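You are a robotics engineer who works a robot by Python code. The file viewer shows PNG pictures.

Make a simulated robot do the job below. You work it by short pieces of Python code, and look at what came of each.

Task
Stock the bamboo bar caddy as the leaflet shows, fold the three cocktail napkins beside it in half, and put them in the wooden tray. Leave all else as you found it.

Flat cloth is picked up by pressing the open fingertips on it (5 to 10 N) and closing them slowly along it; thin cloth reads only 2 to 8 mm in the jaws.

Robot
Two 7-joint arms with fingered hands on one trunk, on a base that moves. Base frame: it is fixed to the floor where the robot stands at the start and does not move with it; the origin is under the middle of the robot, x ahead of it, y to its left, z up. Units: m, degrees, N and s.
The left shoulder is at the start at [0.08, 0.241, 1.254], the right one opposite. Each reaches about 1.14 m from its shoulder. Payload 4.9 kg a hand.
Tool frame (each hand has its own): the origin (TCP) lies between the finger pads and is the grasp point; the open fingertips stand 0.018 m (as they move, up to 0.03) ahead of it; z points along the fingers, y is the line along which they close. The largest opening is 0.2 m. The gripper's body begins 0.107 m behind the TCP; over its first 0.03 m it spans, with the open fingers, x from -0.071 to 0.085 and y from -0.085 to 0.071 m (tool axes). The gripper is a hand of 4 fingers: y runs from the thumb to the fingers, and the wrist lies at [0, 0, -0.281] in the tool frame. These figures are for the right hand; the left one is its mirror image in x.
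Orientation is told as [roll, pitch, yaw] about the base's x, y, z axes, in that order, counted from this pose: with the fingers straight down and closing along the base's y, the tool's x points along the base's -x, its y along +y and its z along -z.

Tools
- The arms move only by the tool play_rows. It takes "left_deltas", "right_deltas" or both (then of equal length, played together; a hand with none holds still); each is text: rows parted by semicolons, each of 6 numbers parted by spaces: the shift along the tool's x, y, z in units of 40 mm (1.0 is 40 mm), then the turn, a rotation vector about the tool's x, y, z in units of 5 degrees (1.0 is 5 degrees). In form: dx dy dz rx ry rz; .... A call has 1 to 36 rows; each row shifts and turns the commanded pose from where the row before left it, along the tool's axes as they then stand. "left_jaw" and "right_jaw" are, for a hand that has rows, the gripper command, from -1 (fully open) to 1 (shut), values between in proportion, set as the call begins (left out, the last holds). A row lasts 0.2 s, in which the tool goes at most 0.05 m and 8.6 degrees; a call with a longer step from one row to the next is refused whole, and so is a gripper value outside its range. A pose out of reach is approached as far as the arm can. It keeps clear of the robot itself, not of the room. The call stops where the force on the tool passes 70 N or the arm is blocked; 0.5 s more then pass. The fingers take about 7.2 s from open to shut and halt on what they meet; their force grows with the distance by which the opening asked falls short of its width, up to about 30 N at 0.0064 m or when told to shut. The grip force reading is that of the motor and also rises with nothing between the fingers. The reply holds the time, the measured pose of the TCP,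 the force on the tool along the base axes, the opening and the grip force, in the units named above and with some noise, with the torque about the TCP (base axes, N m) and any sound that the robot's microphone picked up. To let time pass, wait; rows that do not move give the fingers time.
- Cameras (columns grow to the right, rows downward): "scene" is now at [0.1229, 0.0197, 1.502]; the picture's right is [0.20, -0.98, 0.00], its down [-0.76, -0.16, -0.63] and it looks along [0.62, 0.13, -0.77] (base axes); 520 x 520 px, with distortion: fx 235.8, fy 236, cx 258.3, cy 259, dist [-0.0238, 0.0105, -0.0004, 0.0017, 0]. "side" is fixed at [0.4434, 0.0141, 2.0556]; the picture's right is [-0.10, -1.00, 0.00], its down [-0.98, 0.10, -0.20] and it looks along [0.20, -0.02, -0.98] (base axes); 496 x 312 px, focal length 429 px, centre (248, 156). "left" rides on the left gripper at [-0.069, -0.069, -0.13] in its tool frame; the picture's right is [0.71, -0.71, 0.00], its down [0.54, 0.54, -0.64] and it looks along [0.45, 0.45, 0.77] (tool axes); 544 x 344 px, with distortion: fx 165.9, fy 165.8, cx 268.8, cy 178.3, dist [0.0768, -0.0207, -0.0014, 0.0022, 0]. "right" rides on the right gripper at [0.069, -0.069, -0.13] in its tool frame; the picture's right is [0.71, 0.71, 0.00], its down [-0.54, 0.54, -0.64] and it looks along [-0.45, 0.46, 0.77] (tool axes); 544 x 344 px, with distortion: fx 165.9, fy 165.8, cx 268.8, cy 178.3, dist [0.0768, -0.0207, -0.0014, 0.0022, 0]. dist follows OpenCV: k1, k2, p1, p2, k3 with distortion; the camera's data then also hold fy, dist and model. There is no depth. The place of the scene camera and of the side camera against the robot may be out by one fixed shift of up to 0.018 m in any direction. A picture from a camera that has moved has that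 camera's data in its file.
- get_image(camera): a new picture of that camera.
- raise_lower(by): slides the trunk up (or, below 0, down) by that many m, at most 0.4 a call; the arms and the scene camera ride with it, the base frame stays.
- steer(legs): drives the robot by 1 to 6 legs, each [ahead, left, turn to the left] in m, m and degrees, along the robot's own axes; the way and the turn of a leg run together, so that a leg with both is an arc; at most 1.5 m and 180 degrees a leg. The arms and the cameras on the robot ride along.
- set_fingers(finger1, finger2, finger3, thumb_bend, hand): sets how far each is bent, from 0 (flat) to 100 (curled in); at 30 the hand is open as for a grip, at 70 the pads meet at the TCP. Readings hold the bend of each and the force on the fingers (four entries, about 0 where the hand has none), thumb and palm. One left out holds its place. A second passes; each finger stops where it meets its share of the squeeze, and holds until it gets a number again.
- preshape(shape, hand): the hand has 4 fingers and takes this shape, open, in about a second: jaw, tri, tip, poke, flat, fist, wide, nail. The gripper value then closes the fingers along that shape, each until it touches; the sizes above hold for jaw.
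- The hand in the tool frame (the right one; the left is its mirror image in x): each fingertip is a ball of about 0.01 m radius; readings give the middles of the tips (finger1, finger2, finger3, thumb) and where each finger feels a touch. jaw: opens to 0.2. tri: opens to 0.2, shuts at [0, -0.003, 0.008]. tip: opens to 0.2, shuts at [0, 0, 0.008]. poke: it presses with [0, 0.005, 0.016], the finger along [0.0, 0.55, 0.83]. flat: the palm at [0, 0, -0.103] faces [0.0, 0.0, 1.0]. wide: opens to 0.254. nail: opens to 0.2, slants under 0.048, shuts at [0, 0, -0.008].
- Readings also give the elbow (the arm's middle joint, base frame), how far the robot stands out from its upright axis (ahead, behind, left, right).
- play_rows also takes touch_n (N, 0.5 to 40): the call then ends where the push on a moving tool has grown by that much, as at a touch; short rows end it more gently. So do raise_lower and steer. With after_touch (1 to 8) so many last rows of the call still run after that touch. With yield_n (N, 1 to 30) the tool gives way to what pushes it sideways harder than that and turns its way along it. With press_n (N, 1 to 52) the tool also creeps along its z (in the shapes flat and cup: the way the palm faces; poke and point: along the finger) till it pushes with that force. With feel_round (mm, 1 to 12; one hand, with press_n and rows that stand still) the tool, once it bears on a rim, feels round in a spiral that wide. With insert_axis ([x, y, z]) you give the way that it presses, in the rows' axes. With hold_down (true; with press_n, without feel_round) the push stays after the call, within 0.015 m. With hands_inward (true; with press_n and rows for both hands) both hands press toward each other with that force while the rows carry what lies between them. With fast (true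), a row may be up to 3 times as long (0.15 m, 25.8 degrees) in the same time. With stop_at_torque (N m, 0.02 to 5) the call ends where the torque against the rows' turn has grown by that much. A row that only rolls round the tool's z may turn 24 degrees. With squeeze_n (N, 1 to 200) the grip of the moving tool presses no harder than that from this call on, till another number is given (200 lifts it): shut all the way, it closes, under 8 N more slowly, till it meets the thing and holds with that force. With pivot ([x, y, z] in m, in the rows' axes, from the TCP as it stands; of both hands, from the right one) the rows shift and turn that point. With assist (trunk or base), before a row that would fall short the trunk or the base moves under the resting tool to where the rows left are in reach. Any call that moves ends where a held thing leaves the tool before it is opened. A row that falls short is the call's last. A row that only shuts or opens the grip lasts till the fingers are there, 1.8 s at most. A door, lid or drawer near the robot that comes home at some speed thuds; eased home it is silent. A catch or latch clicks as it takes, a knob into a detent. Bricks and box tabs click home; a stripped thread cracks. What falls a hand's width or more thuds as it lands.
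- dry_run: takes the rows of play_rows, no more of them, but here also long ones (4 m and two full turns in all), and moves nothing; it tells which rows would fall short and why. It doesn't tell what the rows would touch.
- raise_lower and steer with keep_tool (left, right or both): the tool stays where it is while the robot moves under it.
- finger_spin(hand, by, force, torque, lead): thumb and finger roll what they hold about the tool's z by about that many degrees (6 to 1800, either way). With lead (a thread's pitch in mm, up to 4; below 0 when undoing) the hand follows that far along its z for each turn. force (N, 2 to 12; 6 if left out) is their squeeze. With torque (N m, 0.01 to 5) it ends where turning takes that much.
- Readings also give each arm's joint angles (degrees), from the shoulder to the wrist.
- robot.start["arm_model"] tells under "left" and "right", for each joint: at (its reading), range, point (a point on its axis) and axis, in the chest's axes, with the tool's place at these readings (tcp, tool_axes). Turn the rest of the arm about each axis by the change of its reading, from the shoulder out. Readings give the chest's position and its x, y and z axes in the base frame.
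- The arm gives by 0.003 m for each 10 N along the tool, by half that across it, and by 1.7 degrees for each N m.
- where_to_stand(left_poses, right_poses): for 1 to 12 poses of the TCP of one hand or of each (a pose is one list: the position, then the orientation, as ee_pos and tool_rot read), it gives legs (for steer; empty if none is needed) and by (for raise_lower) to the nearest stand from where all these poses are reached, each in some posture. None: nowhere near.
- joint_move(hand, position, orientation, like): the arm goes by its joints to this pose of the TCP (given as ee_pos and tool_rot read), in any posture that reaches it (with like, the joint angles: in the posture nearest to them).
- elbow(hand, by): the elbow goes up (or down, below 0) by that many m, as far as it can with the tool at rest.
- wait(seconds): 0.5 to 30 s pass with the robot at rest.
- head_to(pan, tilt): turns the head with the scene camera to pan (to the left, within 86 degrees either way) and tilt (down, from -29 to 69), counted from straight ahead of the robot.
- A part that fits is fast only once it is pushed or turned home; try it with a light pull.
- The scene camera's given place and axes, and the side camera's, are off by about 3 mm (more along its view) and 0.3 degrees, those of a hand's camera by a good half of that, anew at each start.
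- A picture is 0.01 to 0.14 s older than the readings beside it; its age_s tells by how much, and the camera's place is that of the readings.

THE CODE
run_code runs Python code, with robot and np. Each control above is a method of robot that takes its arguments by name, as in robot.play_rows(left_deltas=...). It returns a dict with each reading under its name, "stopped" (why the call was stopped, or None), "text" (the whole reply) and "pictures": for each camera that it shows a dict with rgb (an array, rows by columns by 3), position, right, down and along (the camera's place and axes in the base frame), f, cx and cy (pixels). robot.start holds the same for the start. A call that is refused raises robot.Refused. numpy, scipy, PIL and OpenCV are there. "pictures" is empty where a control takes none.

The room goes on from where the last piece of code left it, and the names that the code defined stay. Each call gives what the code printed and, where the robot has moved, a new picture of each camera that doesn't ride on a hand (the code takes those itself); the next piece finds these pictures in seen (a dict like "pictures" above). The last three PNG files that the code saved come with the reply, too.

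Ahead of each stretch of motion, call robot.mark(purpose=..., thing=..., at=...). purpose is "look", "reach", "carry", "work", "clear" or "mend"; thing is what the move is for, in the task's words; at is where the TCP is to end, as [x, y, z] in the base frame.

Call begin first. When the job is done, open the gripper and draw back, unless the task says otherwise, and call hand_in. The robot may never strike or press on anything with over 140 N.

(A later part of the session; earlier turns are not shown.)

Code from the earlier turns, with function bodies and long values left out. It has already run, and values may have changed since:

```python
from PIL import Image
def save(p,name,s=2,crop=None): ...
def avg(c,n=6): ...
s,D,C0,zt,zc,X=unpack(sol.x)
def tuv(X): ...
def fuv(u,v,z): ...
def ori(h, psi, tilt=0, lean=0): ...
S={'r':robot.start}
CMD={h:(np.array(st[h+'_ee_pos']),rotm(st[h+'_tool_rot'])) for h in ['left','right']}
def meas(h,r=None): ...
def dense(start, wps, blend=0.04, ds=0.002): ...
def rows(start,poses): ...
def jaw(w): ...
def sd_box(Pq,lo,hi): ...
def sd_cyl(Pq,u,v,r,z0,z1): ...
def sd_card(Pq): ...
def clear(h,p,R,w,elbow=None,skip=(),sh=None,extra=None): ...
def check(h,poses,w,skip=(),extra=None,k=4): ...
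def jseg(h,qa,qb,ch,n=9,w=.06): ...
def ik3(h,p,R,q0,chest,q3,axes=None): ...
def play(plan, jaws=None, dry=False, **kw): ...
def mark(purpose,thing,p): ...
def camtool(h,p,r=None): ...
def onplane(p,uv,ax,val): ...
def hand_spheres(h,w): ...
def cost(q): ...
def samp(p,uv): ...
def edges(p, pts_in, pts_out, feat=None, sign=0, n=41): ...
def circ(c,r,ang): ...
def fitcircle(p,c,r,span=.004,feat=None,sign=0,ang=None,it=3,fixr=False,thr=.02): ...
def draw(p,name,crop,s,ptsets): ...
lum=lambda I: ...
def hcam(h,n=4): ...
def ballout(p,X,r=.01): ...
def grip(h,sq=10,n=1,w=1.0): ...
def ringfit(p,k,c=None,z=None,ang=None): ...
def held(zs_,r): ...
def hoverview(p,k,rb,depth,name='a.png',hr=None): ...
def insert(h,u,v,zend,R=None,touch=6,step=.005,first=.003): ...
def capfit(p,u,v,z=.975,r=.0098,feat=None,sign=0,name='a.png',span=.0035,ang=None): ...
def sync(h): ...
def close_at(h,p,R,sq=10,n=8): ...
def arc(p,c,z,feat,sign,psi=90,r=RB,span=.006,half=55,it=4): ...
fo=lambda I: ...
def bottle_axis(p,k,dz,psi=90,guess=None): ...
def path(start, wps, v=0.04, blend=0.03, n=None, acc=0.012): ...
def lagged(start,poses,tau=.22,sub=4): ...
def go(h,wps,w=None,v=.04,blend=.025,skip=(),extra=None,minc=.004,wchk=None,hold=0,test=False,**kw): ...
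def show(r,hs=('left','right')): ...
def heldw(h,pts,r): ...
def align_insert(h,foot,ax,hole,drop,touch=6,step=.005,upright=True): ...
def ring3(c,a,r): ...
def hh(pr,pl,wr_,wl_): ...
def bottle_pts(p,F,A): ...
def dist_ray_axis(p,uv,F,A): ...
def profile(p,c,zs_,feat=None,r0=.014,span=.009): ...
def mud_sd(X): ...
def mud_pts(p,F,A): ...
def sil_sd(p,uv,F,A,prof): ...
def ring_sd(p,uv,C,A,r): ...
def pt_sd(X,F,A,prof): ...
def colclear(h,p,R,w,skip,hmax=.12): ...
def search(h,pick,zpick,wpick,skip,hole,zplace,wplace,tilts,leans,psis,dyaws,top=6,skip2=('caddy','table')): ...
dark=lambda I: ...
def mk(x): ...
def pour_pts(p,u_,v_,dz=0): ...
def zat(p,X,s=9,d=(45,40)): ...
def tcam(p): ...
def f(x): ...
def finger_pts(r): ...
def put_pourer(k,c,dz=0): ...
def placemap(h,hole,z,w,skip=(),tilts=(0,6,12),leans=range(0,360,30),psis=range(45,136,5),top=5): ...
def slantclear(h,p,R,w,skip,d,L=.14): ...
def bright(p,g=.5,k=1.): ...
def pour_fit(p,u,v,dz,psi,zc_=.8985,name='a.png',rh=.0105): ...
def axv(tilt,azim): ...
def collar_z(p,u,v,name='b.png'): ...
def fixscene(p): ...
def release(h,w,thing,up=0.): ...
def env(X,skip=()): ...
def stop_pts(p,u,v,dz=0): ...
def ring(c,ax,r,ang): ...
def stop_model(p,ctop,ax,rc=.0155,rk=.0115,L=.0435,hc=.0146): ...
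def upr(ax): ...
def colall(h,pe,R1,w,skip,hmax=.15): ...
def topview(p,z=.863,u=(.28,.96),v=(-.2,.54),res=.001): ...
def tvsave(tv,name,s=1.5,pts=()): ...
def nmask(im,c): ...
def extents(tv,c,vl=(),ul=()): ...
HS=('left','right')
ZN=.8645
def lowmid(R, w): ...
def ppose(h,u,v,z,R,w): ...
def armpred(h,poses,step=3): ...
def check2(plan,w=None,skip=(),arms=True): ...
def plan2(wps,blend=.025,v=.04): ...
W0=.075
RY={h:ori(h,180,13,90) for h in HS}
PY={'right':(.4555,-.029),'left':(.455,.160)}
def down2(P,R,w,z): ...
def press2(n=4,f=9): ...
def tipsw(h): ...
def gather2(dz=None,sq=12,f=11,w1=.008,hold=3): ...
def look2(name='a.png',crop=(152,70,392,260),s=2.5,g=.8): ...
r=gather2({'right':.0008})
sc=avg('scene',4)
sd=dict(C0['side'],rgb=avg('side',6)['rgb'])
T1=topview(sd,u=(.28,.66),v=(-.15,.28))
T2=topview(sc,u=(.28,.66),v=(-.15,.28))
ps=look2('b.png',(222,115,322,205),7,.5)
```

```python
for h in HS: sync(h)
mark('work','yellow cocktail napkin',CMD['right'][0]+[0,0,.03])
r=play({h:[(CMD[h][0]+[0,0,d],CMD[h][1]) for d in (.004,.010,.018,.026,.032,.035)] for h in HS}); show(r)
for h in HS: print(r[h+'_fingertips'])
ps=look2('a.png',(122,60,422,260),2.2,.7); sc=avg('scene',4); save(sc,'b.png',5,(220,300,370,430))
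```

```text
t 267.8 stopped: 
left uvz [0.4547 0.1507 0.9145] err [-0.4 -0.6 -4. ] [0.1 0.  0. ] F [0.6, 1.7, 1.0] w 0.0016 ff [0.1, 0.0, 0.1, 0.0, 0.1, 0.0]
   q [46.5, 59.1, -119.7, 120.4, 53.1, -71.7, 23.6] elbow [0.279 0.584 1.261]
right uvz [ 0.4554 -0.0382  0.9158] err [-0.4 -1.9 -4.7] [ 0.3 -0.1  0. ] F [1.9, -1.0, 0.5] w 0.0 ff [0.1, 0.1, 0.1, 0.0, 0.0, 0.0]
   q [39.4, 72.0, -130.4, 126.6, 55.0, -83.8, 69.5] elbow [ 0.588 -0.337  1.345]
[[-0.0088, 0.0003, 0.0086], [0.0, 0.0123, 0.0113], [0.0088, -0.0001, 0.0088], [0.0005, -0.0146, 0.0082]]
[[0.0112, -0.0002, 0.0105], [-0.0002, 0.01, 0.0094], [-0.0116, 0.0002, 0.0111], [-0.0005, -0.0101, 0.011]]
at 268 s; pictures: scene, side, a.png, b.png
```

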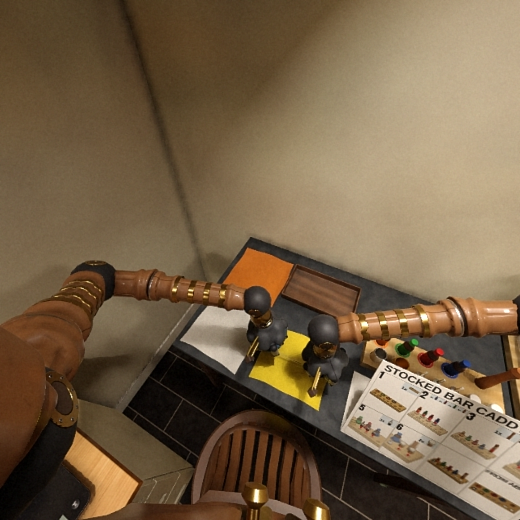

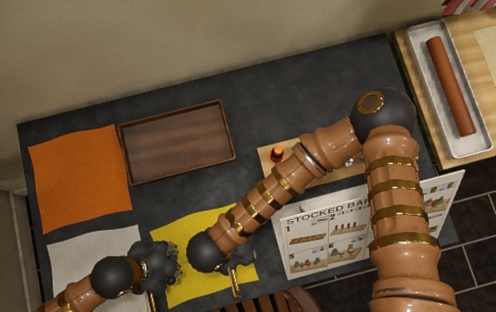

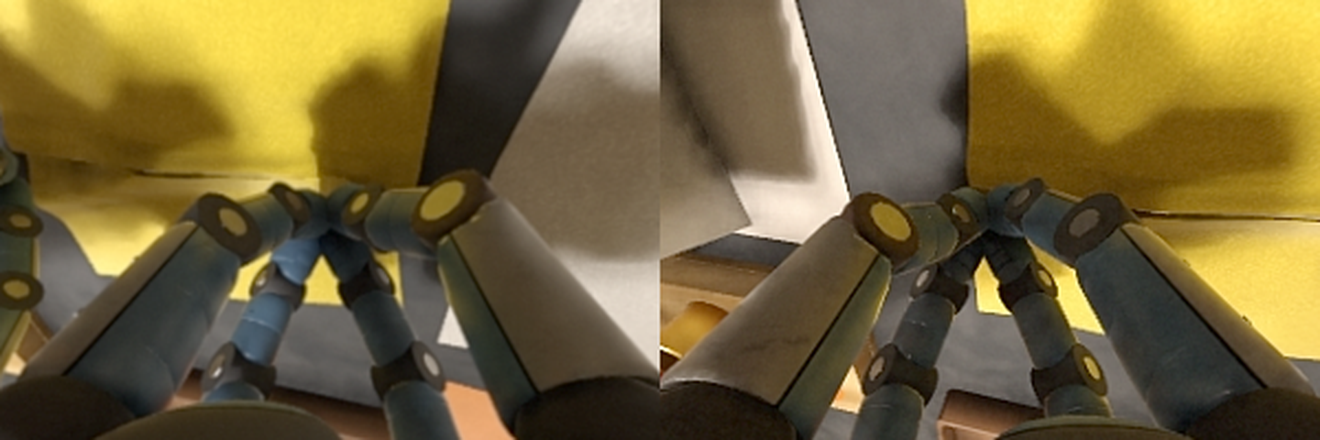

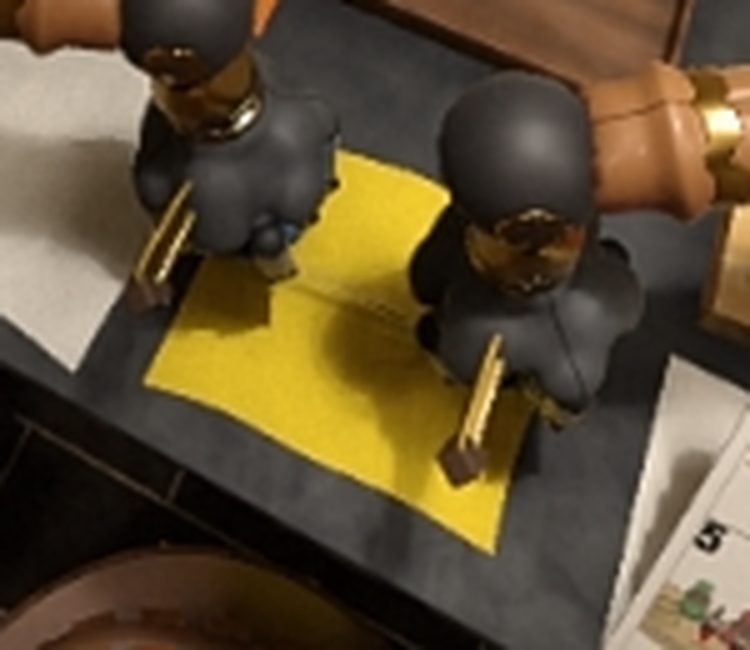

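```python
pL=hcam('left',8); pR=hcam('right',8); sc=avg('scene',10); sd=dict(C0['side'],rgb=avg('side',10)['rgb'])
def stretch(im,lo=2,hi=99.5):
    f=im.astype(float); g=f[...,:2].mean(2); m=nmask(im,'yellow') if False else (f[...,2]<.5*f[...,1])
    a,b=np.percentile(g[m],[lo,hi]); return np.clip((np.repeat(g[...,None],3,2)-a)/(b-a)*255,0,255).astype(np.uint8)
a=[topview(p,z=.864,u=(.38,.52),v=(-.09,.21),res=.0005) for p in (pL,pR,sc,sd)]
im=np.vstack([np.hstack([a[0][0],a[1][0]]),np.hstack([a[2][0],a[3][0]])]); Image.fromarray(im).save('a.png')
save(pL,'b.png',5,(60,90,330,200)); save(pR,'c.png',5,(230,90,500,220))
for p in (pL,pR,sc,sd): print(tuv(p['position']))
```

```text
[0.3575 0.1797 1.0411]
[ 0.3575 -0.0088  1.0424]
[0.1692 0.0682 1.7566]
[ 0.4476 -0.0582  2.0485]
at 268 s; pictures: a.png, b.png, c.png
```

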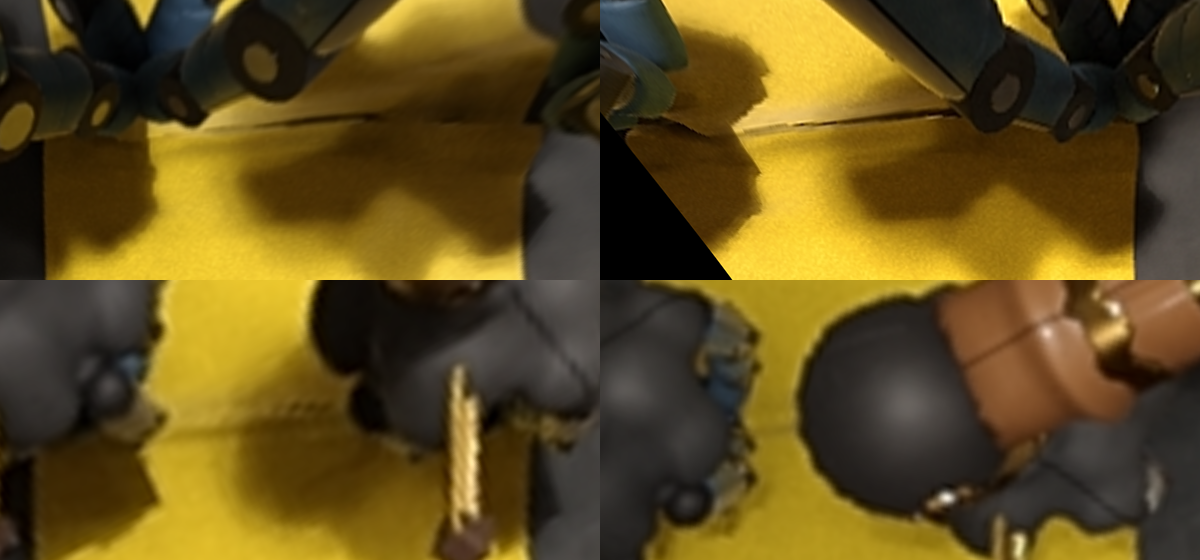

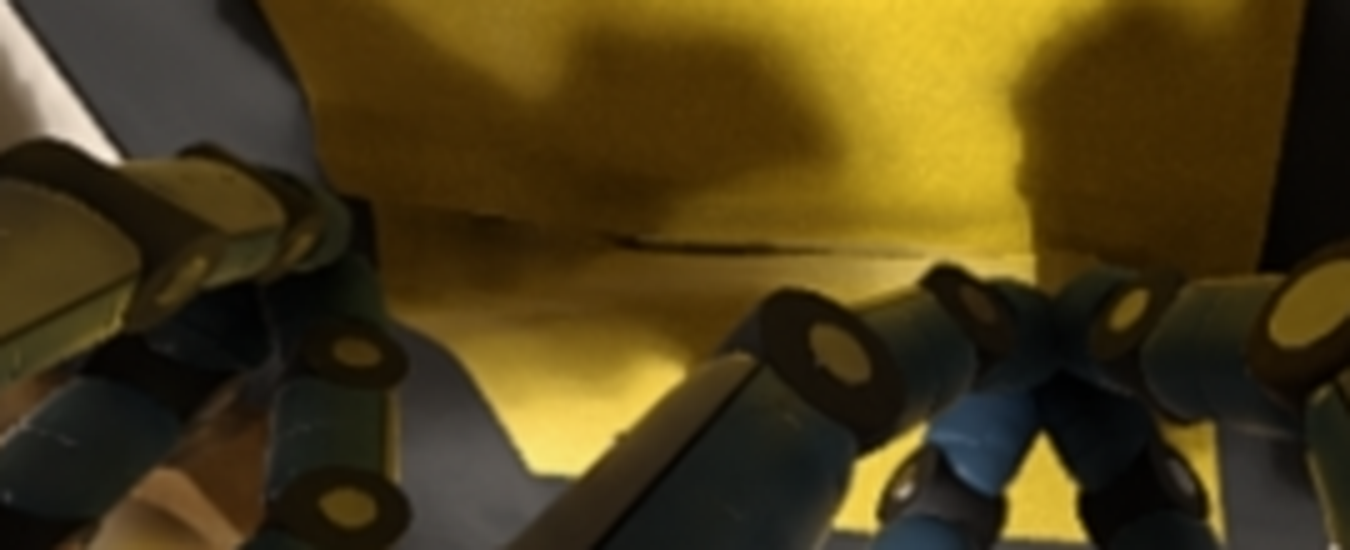

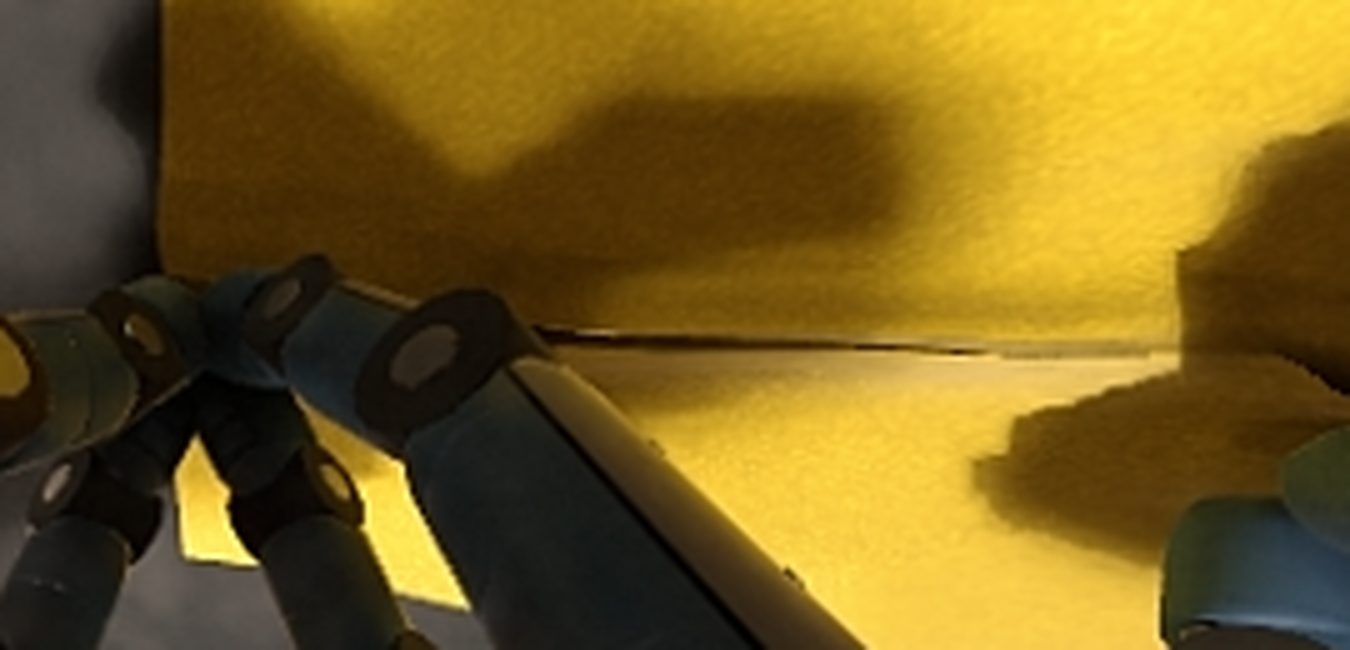

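```python
W1=.065
P1={'right':(.457,-.018),'left':(.4455,.155)}
wps={h:[ppose(h,*P1[h],.897,RY[h],W1)+(.004,),ppose(h,*P1[h],.8745,RY[h],W1)+(.008,)] for h in HS}
PL=plan2(wps,blend=.01); print(check2(PL,{h:W1 for h in HS},skip=['table'],arms=False))
g=ppose('right',*P1['right'],.872,RY['right'],.122); print(check('right',[g],.122,['table']), hh(g,ppose('left',*P1['left'],.872,RY['left'],.122),.122,.122))
```

```text
left 10 rows [('tray', 166), ('card', 208), ('easel', 218), ('caddy', 230)] 
right 10 rows [('card', 37), ('easel', 52), ('caddy', 70), ('steel', 91)] 
hand-hand 36
every row is in reach
(np.float64(0.03609092022333052), True)
[('card', 11), ('easel', 24), ('caddy', 39), ('steel', 68)] 0.027212781919776403
at 268 s; pictures: scene, side
```

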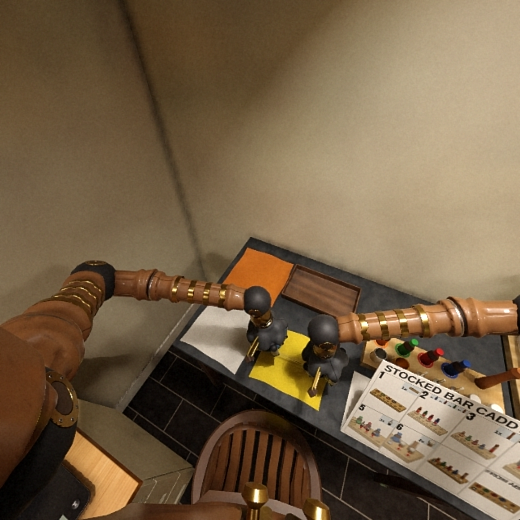

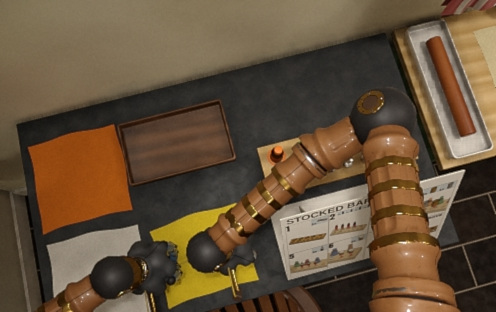

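```python
def spread2(w1,f=9,dz=None,hold=1,sq=None):
    # open or close under a light press; the two low tips keep their line
    plan={}; st={}
    for h in HS:
        sync(h); p,R=CMD[h]; w0=S['r'][h+'_gripper_width']; st[h]=(p+R@lowmid(R,w0),R,w0)
    n=max(int(np.ceil(abs(x[2]-w1)/.0278/.2)) for x in st.values())
    for h,(m,R,w0) in st.items():
        d=(dz or {}).get(h,0)
        plan[h]=[(m-[0,0,d*min(1,(i+1)/2)]-R@lowmid(R,w0+np.sign(w1-w0)*min(abs(w1-w0),.0278*.2*(i+1))),R) for i in range(n+hold)]
    kw={} if sq is None else {'squeeze_n':sq}
    return play(plan,{h:jaw(w1) for h in HS},press_n=f,**kw)
def study(c='yellow',u=(.30,.62),v=(-.1,.23),vl=(-.05,-.02,.06,.155,.18)):
    global pL,pR,sc,sd
    pL=hcam('left',5); pR=hcam('right',5); sc=avg('scene',6); sd=dict(C0['side'],rgb=avg('side',6)['rgb'])
    sc['position']=np.array(sc['position'])+fuv(.004,-.004,0)
    a=[topview(p,z=.864,u=u,v=v,res=.001) for p in (pL,pR,sc,sd)]
    tvsave((np.vstack([np.hstack([a[0][0],a[1][0]]),np.hstack([a[2][0],a[3][0]])]),a[0][1],a[0][2]),'a.png',1.8)
    im=Image.fromarray(np.vstack([bright(p,.8)['rgb'][50:260,40:500] for p in (pL,pR)])); im.resize((int(im.width*2.6),int(im.height*2.6)),Image.LANCZOS).save('b.png')
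    return a
PL={h:path(CMD[h],wps[h],blend=.01,n=13) for h in HS}
mark('mend','yellow cocktail napkin',PL['right'][-1][0])
r=play(PL,{h:jaw(W1) for h in HS}); r=press2(4,9); show(r)
for h in HS: print(tipsw(h))
r=spread2(.085); show(r)
for h in HS: print(tipsw(h))
a=study()
```

```text
t 272.4 stopped: 
left uvz [0.4453 0.1274 0.8855] err [0. 0. 0.] [0. 0. 0.] F [-3.4, 2.0, 10.8] w 0.066 ff [0.0, 0.0, 2.5, 0.0, 8.8, 0.1]
   q [44.0, 55.9, -121.2, 117.5, 49.9, -71.3, 25.1] elbow [0.284 0.562 1.24 ]
right uvz [ 0.4571 -0.0451  0.8862] err [0. 0. 0.] [0. 0. 0.] F [2.1, 0.1, 7.4] w 0.0652 ff [1.7, 3.7, 0.0, 0.0, 0.1, 0.0]
   q [39.9, 70.8, -133.2, 123.7, 52.4, -80.8, 68.4] elbow [ 0.583 -0.339  1.334]
[[0.416  0.0971 0.8845]
 [0.4762 0.0956 0.8838]
 [0.4746 0.1548 0.8712]
 [0.4149 0.1542 0.8711]]
[[ 0.4265 -0.019   0.8722]
 [ 0.4874 -0.0185  0.8723]
 [ 0.4863 -0.0759  0.8845]
 [ 0.4274 -0.0762  0.8853]]
t 274.0 stopped: 
left uvz [0.4461 0.1188 0.8848] err [0. 0. 0.] [0. 0. 0.] F [1.5, -1.3, 4.0] w 0.0768 ff [0.0, 0.0, 0.7, 0.1, 3.8, 0.0]
   q [43.6, 55.3, -121.1, 117.4, 49.3, -71.1, 25.4] elbow [0.285 0.557 1.236]
right uvz [ 0.4575 -0.0522  0.8885] err [0. 0. 0.] [0. 0. 0.] F [0.6, 0.7, 13.3] w 0.086 ff [5.0, 6.1, 0.0, 0.0, 0.0, 0.1]
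   q [41.1, 71.4, -133.8, 124.7, 51.8, -80.3, 68.2] elbow [ 0.58  -0.347  1.338]
[[0.4155 0.0869 0.8847]
 [0.476  0.088  0.8841]
 [0.478  0.1484 0.8706]
 [0.4145 0.1485 0.8711]]
[[ 0.421  -0.0169  0.8721]
 [ 0.4943 -0.0166  0.8722]
 [ 0.4942 -0.0899  0.8887]
 [ 0.42   -0.0901  0.8886]]
at 275 s; pictures: scene, side, a.png, b.png
```

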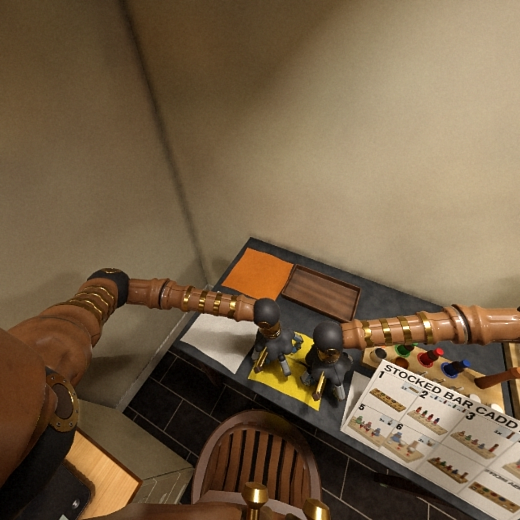

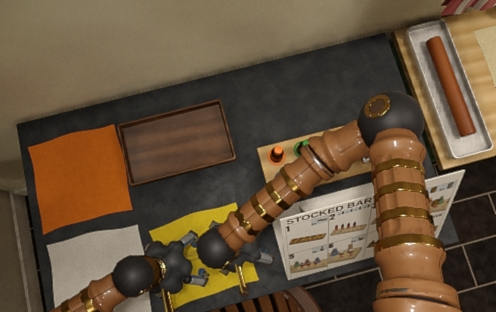

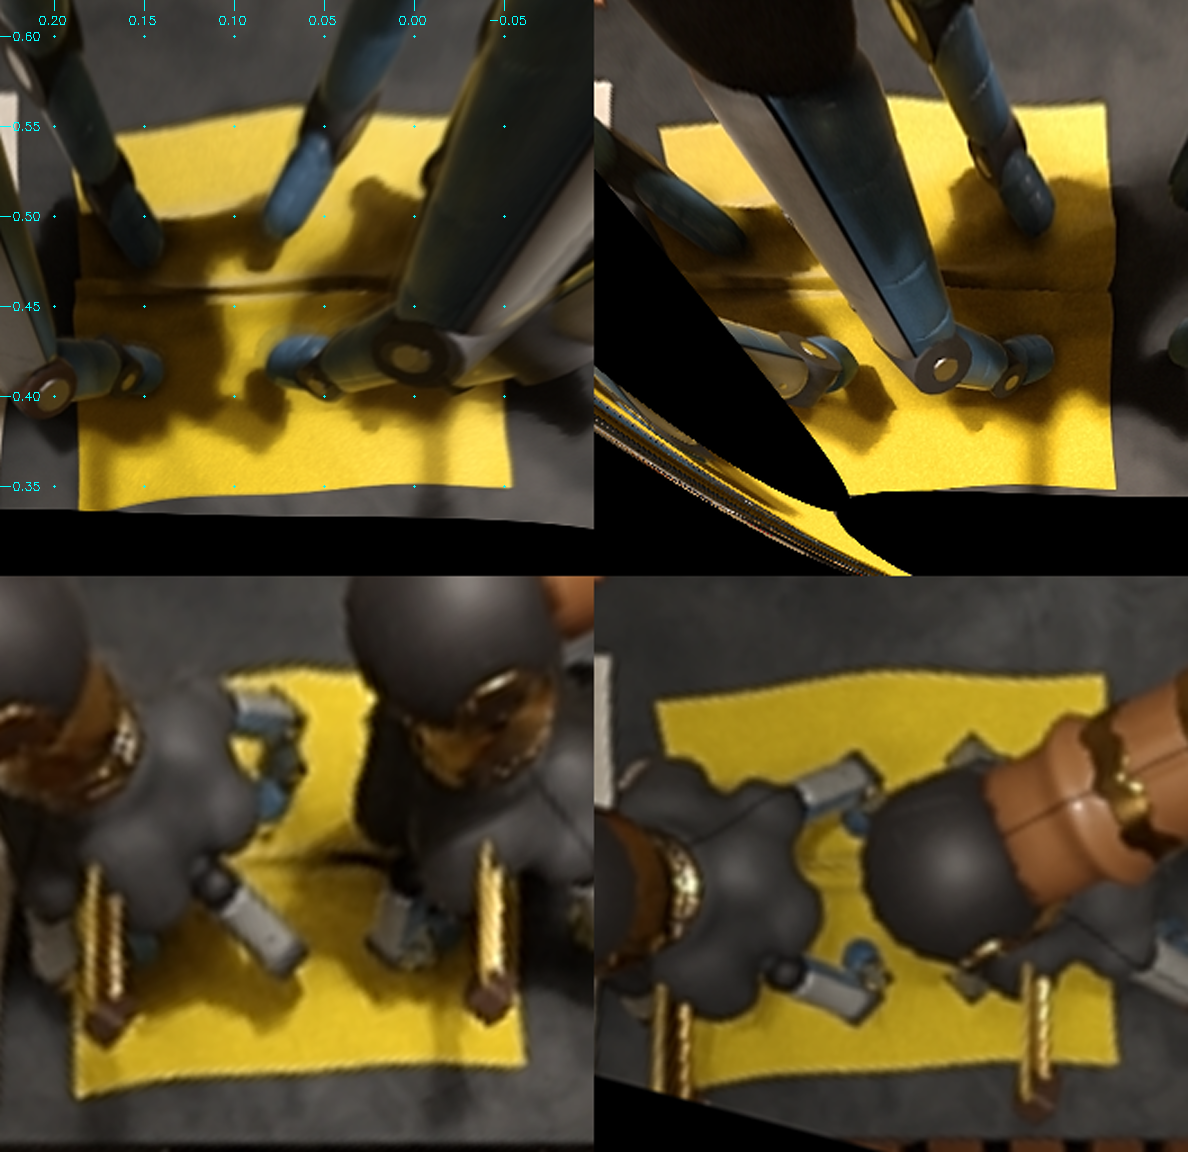

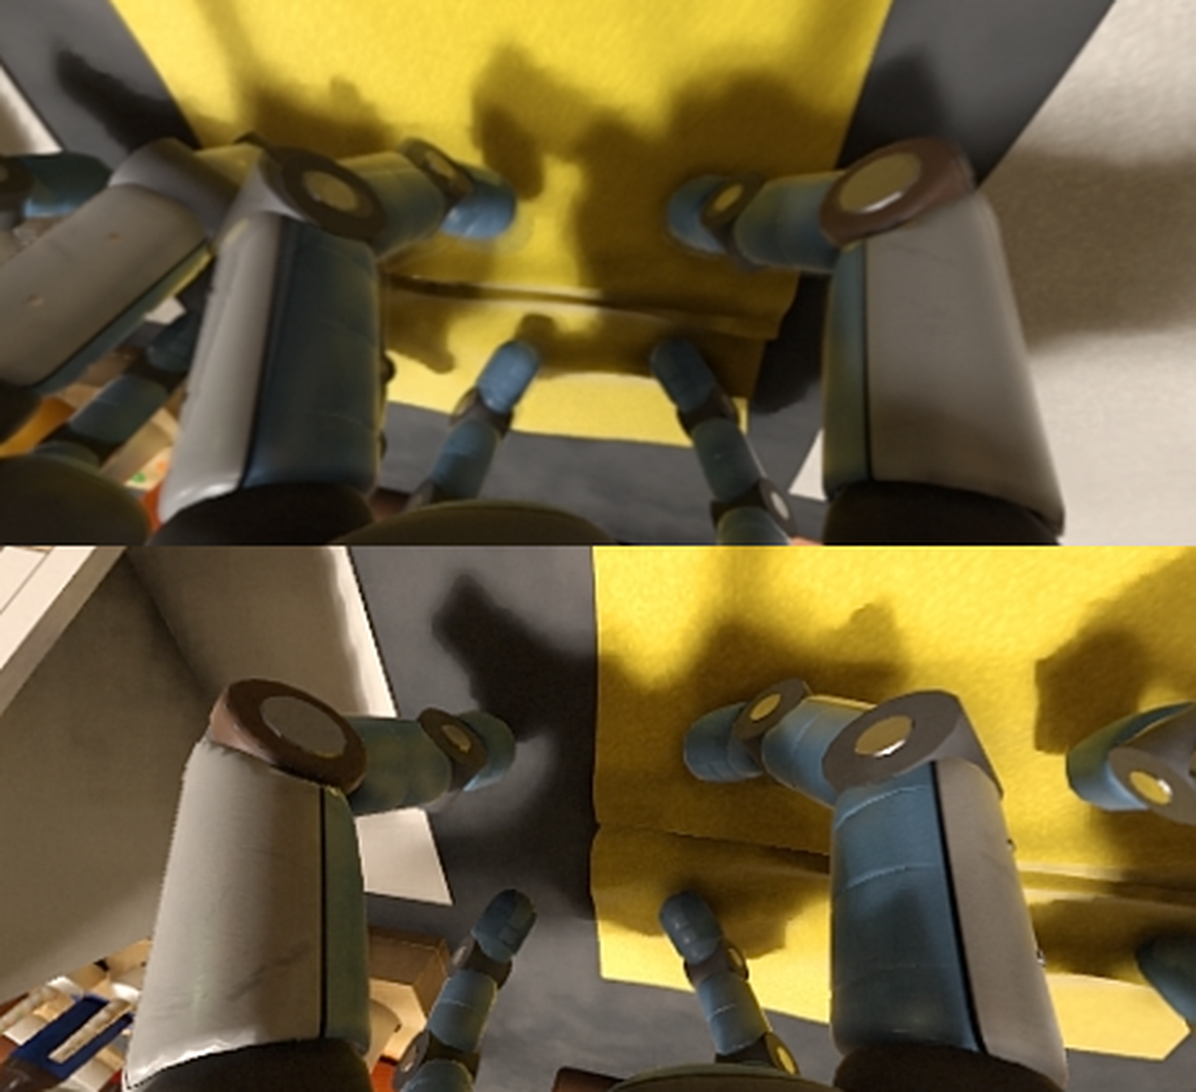

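```python
pL=hcam('left',12); pR=hcam('right',12)
save(bright(pL,.45),'a.png',10,(270,110,380,230)); save(bright(pR,.45),'b.png',10,(240,100,370,230))
sc=avg('scene',12); save(bright(sc,.7),'c.png',10,(240,325,340,420))
```

```text
at 275 s; pictures: a.png, b.png, c.png
```

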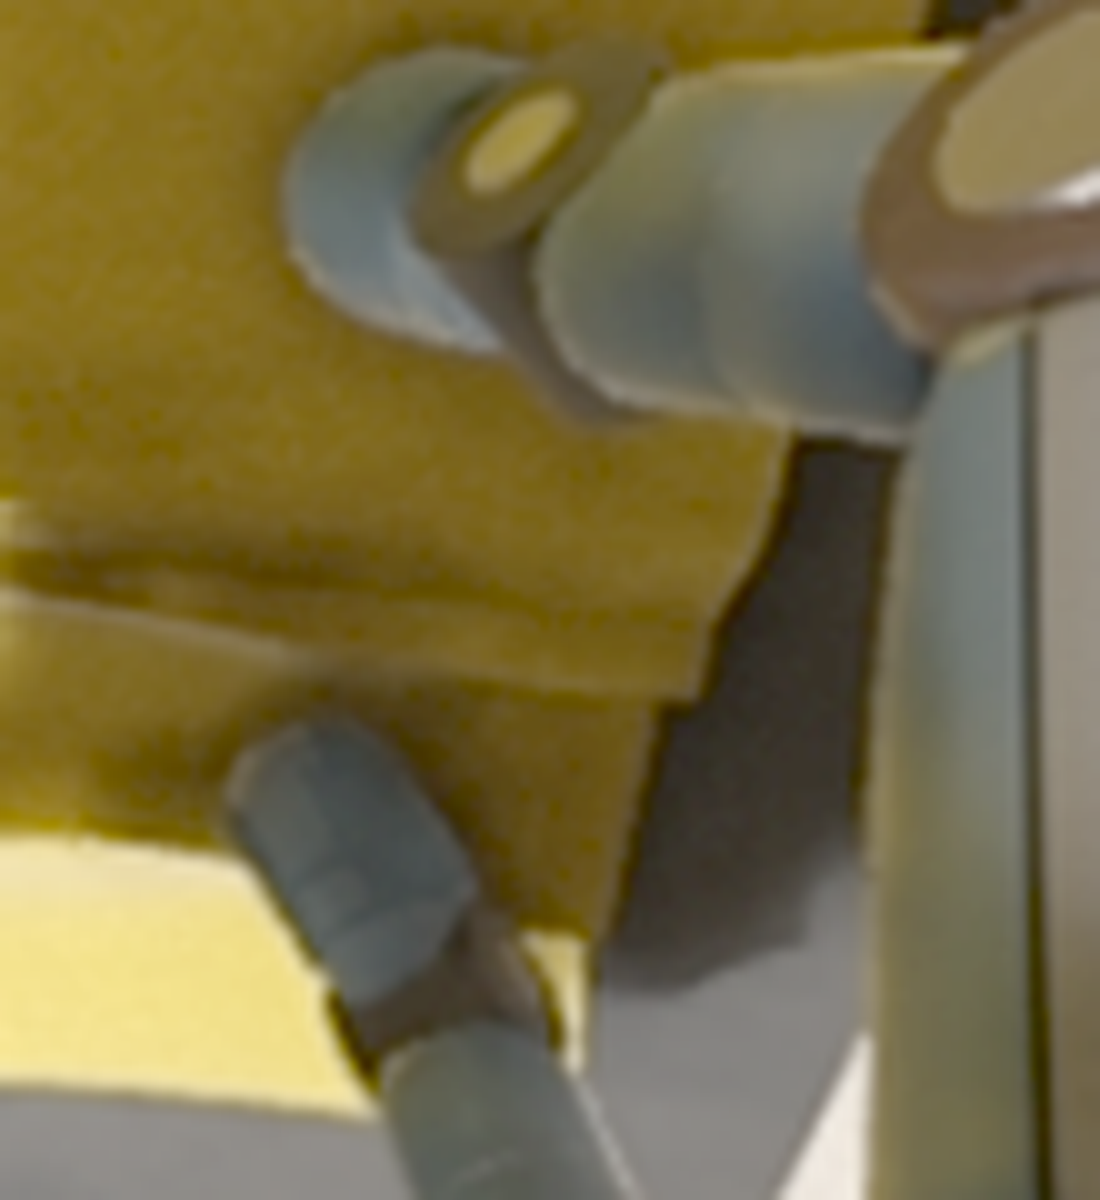

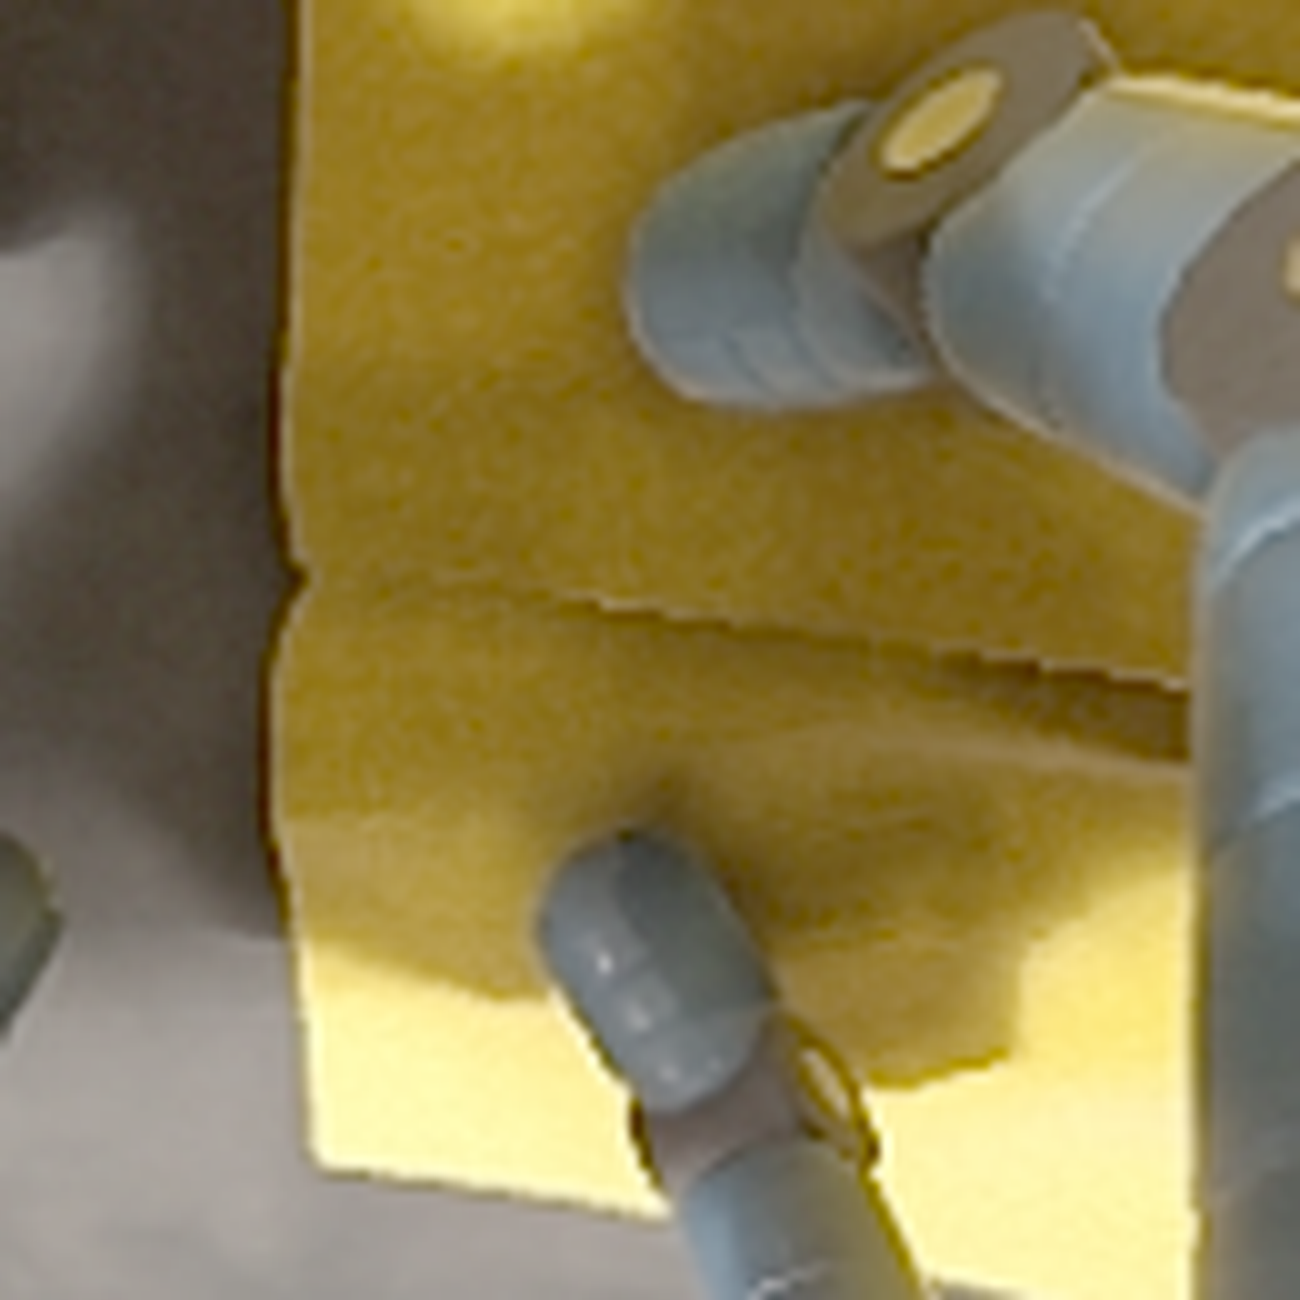

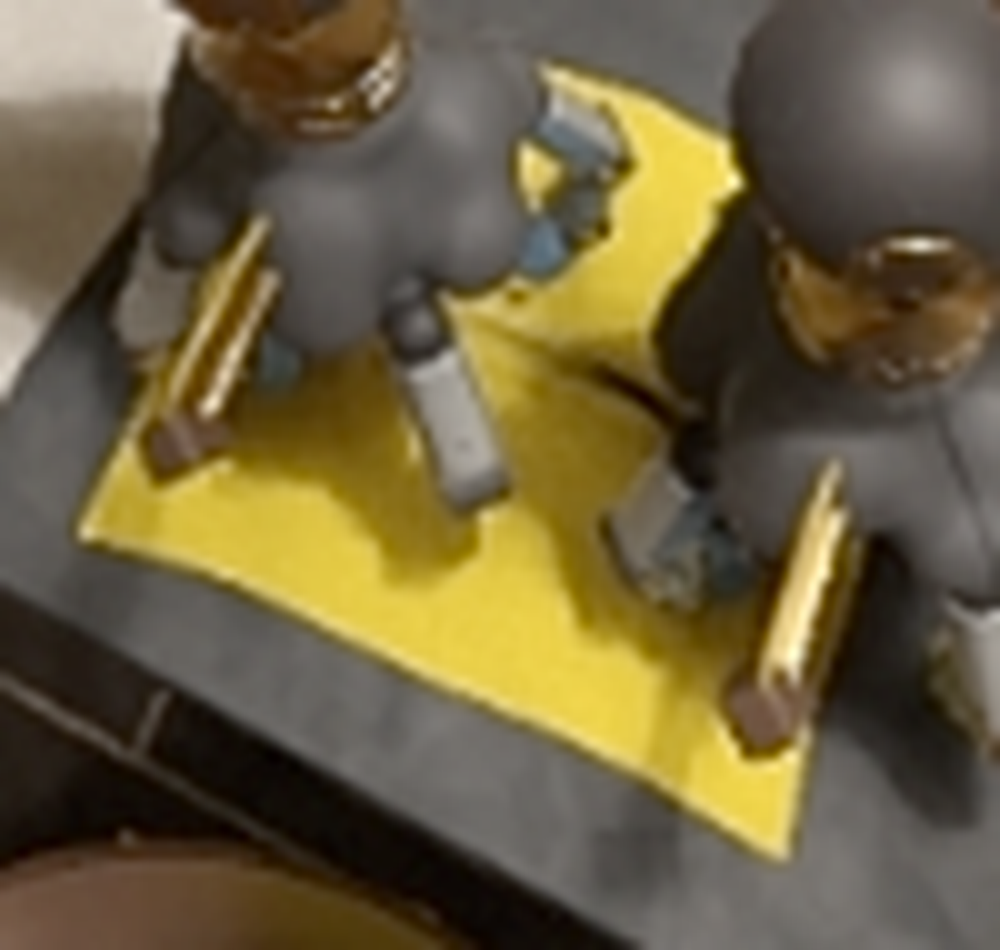

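```python
mark('mend','yellow cocktail napkin',fuv(.457,-.03,.884))
r=spread2(.026,f=9,dz={'left':.0006}); show(r)
for h in HS: print(tipsw(h))
a=study()
Image.fromarray(np.hstack([bright(p,.5)['rgb'][115:215,215:335] for p in (pL,pR)])).resize((1440,600),Image.BICUBIC).save('c.png')
```

```text
t 277.7 stopped: 
left uvz [0.4447 0.1332 0.8777] err [0. 0. 0.] [0. 0. 0.] F [-1.2, -3.4, 10.9] w 0.0242 ff [0.1, 0.1, 1.9, 0.0, 7.9, 0.0]
   q [45.7, 55.9, -122.4, 117.0, 49.7, -69.4, 23.6] elbow [0.275 0.567 1.239]
right uvz [ 0.4572 -0.0367  0.8813] err [0. 0. 0.] [0. 0. 0.] F [4.5, -8.7, 14.8] w 0.0256 ff [2.5, 6.5, 0.0, 0.1, 0.1, 0.0]
   q [38.5, 69.6, -132.4, 122.1, 52.9, -81.8, 68.4] elbow [ 0.583 -0.328  1.326]
[[0.4304 0.118  0.874 ]
 [0.4576 0.1181 0.8739]
 [0.4565 0.1429 0.8707]
 [0.4353 0.1415 0.8715]]
[[ 0.4426 -0.0267  0.8717]
 [ 0.4721 -0.0247  0.8715]
 [ 0.4738 -0.0534  0.8769]
 [ 0.4411 -0.054   0.8774]]
at 278 s; pictures: scene, side, a.png, b.png, c.png
```

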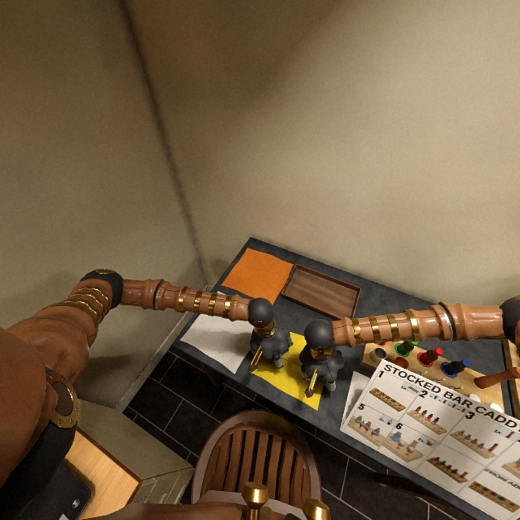

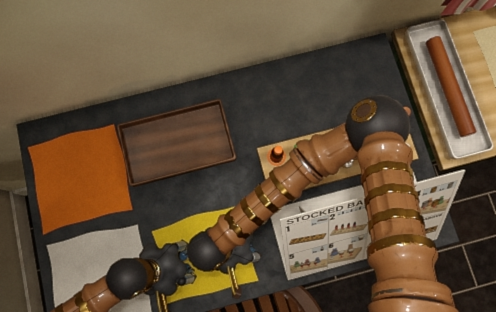

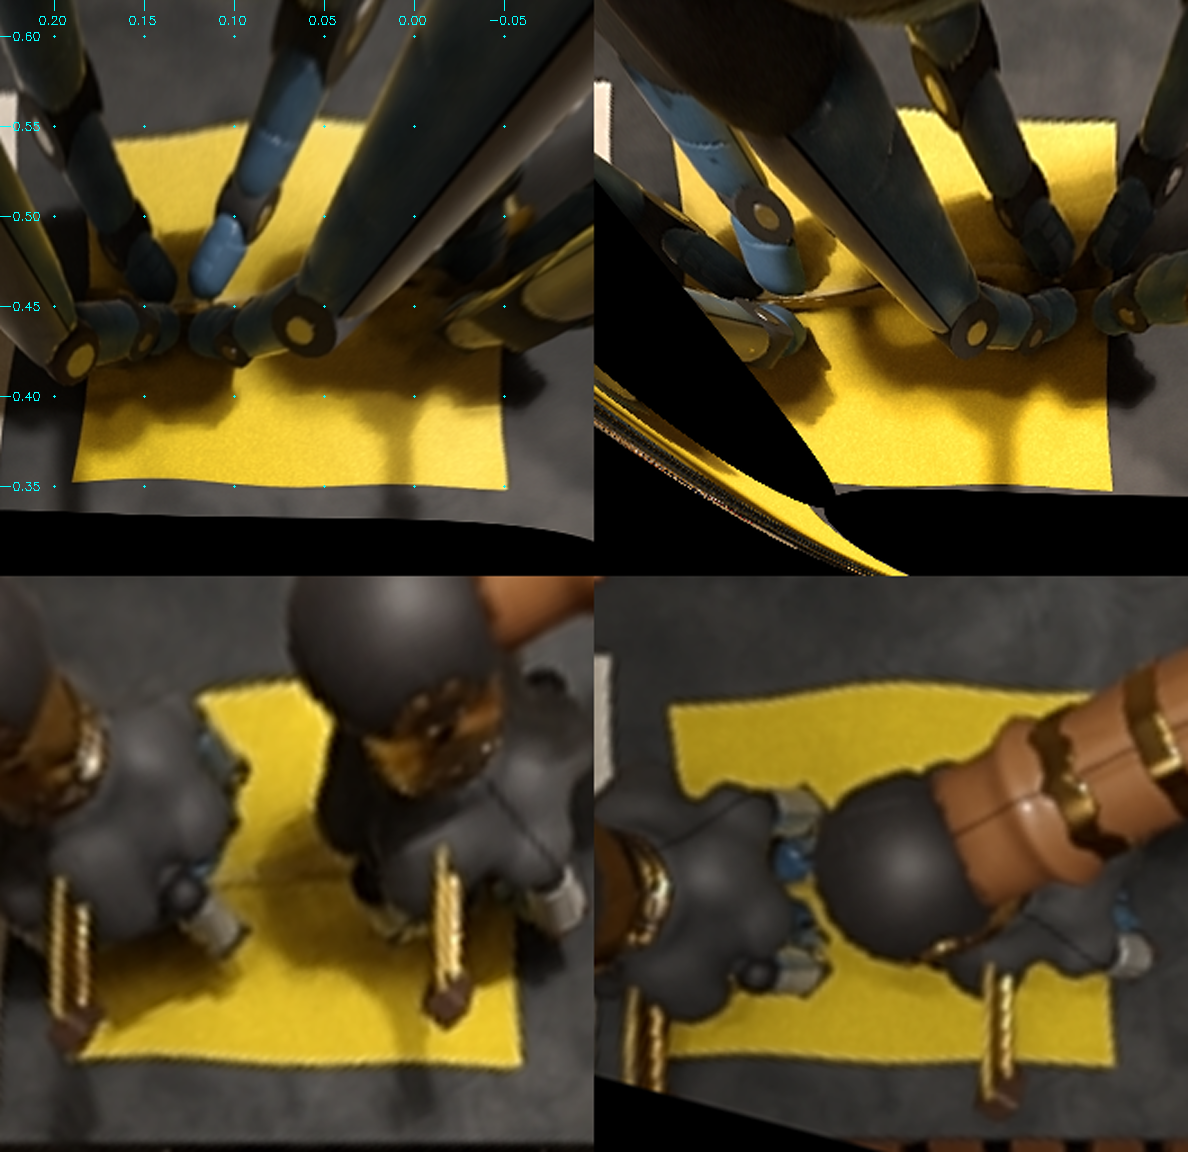

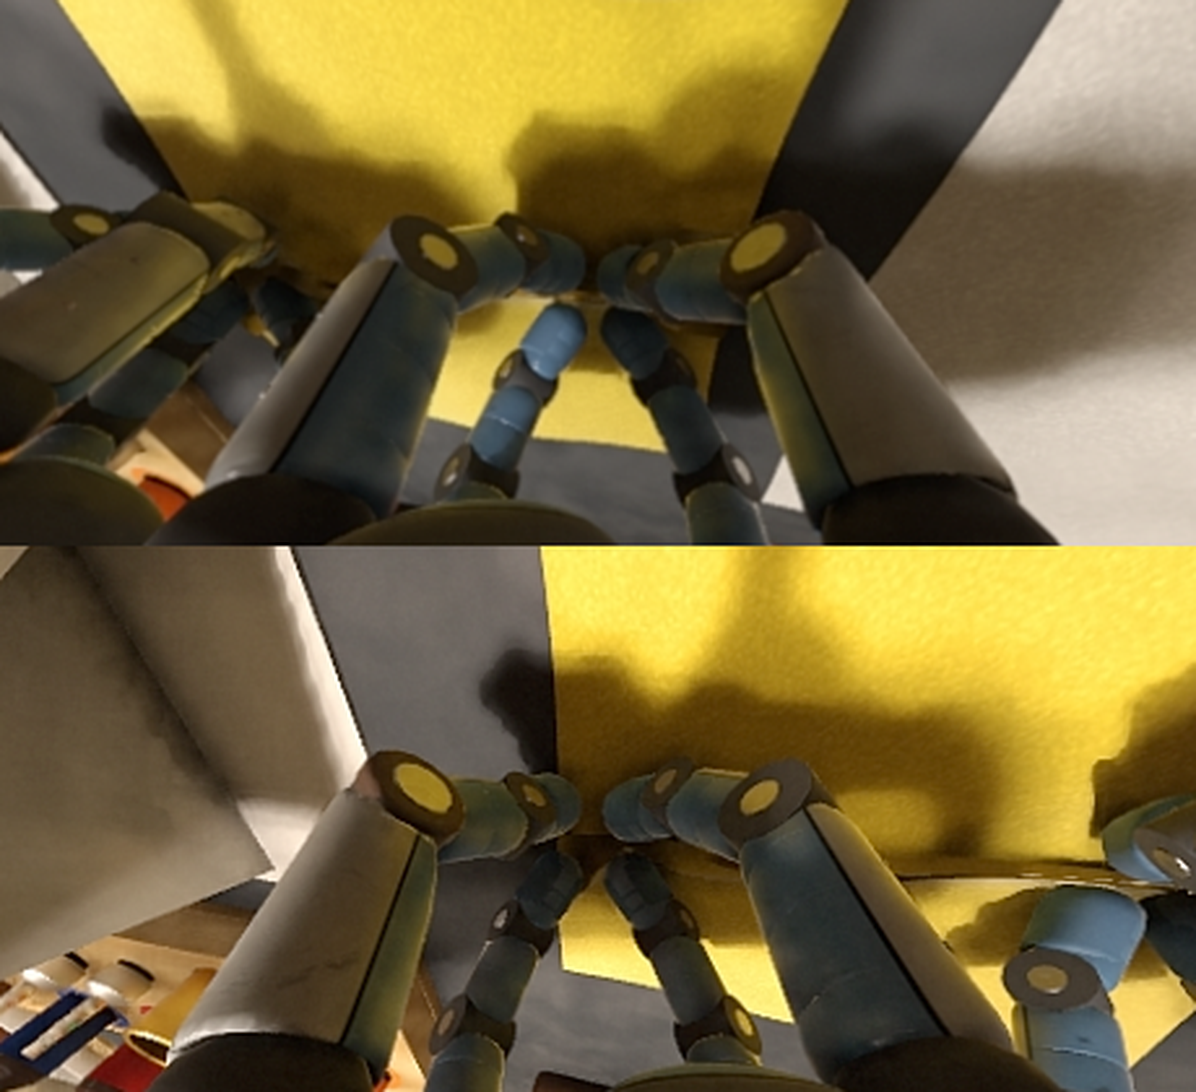

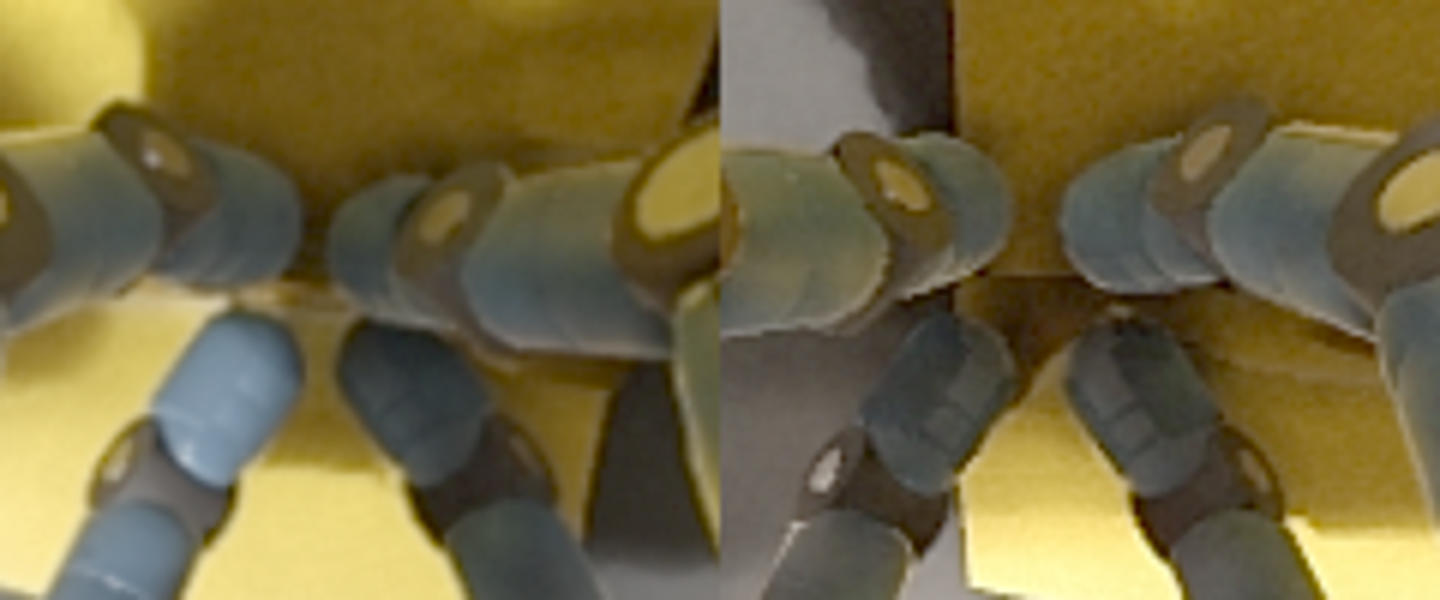

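```python
W0=.09
RW={h:ori(h,180,13,270) for h in HS}
PW={'right':(.450,.252),'left':(.4575,.445)}
for h in HS: sync(h)
wps={}
for h in HS:
    p,R=CMD[h]; e=ppose(h,*PW[h],.8745,RW[h],W0)
    wps[h]=[(p+[0,0,.035],R,.015),(p+fuv(0,.06,.075),R,.03),(e[0]+fuv(0,-.05,.065),RW[h],.035),(e[0]+[0,0,.025],RW[h],.02),(e[0],RW[h],.01)]
PL=plan2(wps); print(check2(PL,{h:W0 for h in HS},skip=['table']))
```

```text
left 19 rows [('tray', 174), ('card', 221), ('easel', 231), ('caddy', 243)] (array([  60.,   76., -129.,  114.,   50.,  -73.,   10.]), array([0.208, 0.674, 1.375]), [('lwall', 167), ('tray', 171), ('card', 218)])
right 19 rows [('card', 52), ('easel', 68), ('caddy', 86), ('steel', 107)] (array([  16.,   59., -111.,  103.,   49.,  -68.,   68.]), array([ 0.568, -0.16 ,  1.263]), [('card', 42), ('easel', 69), ('caddy', 85)])
hand-hand 33
every row is in reach
(np.float64(0.03330316261825192), True)
at 278 s; pictures: scene, side
```

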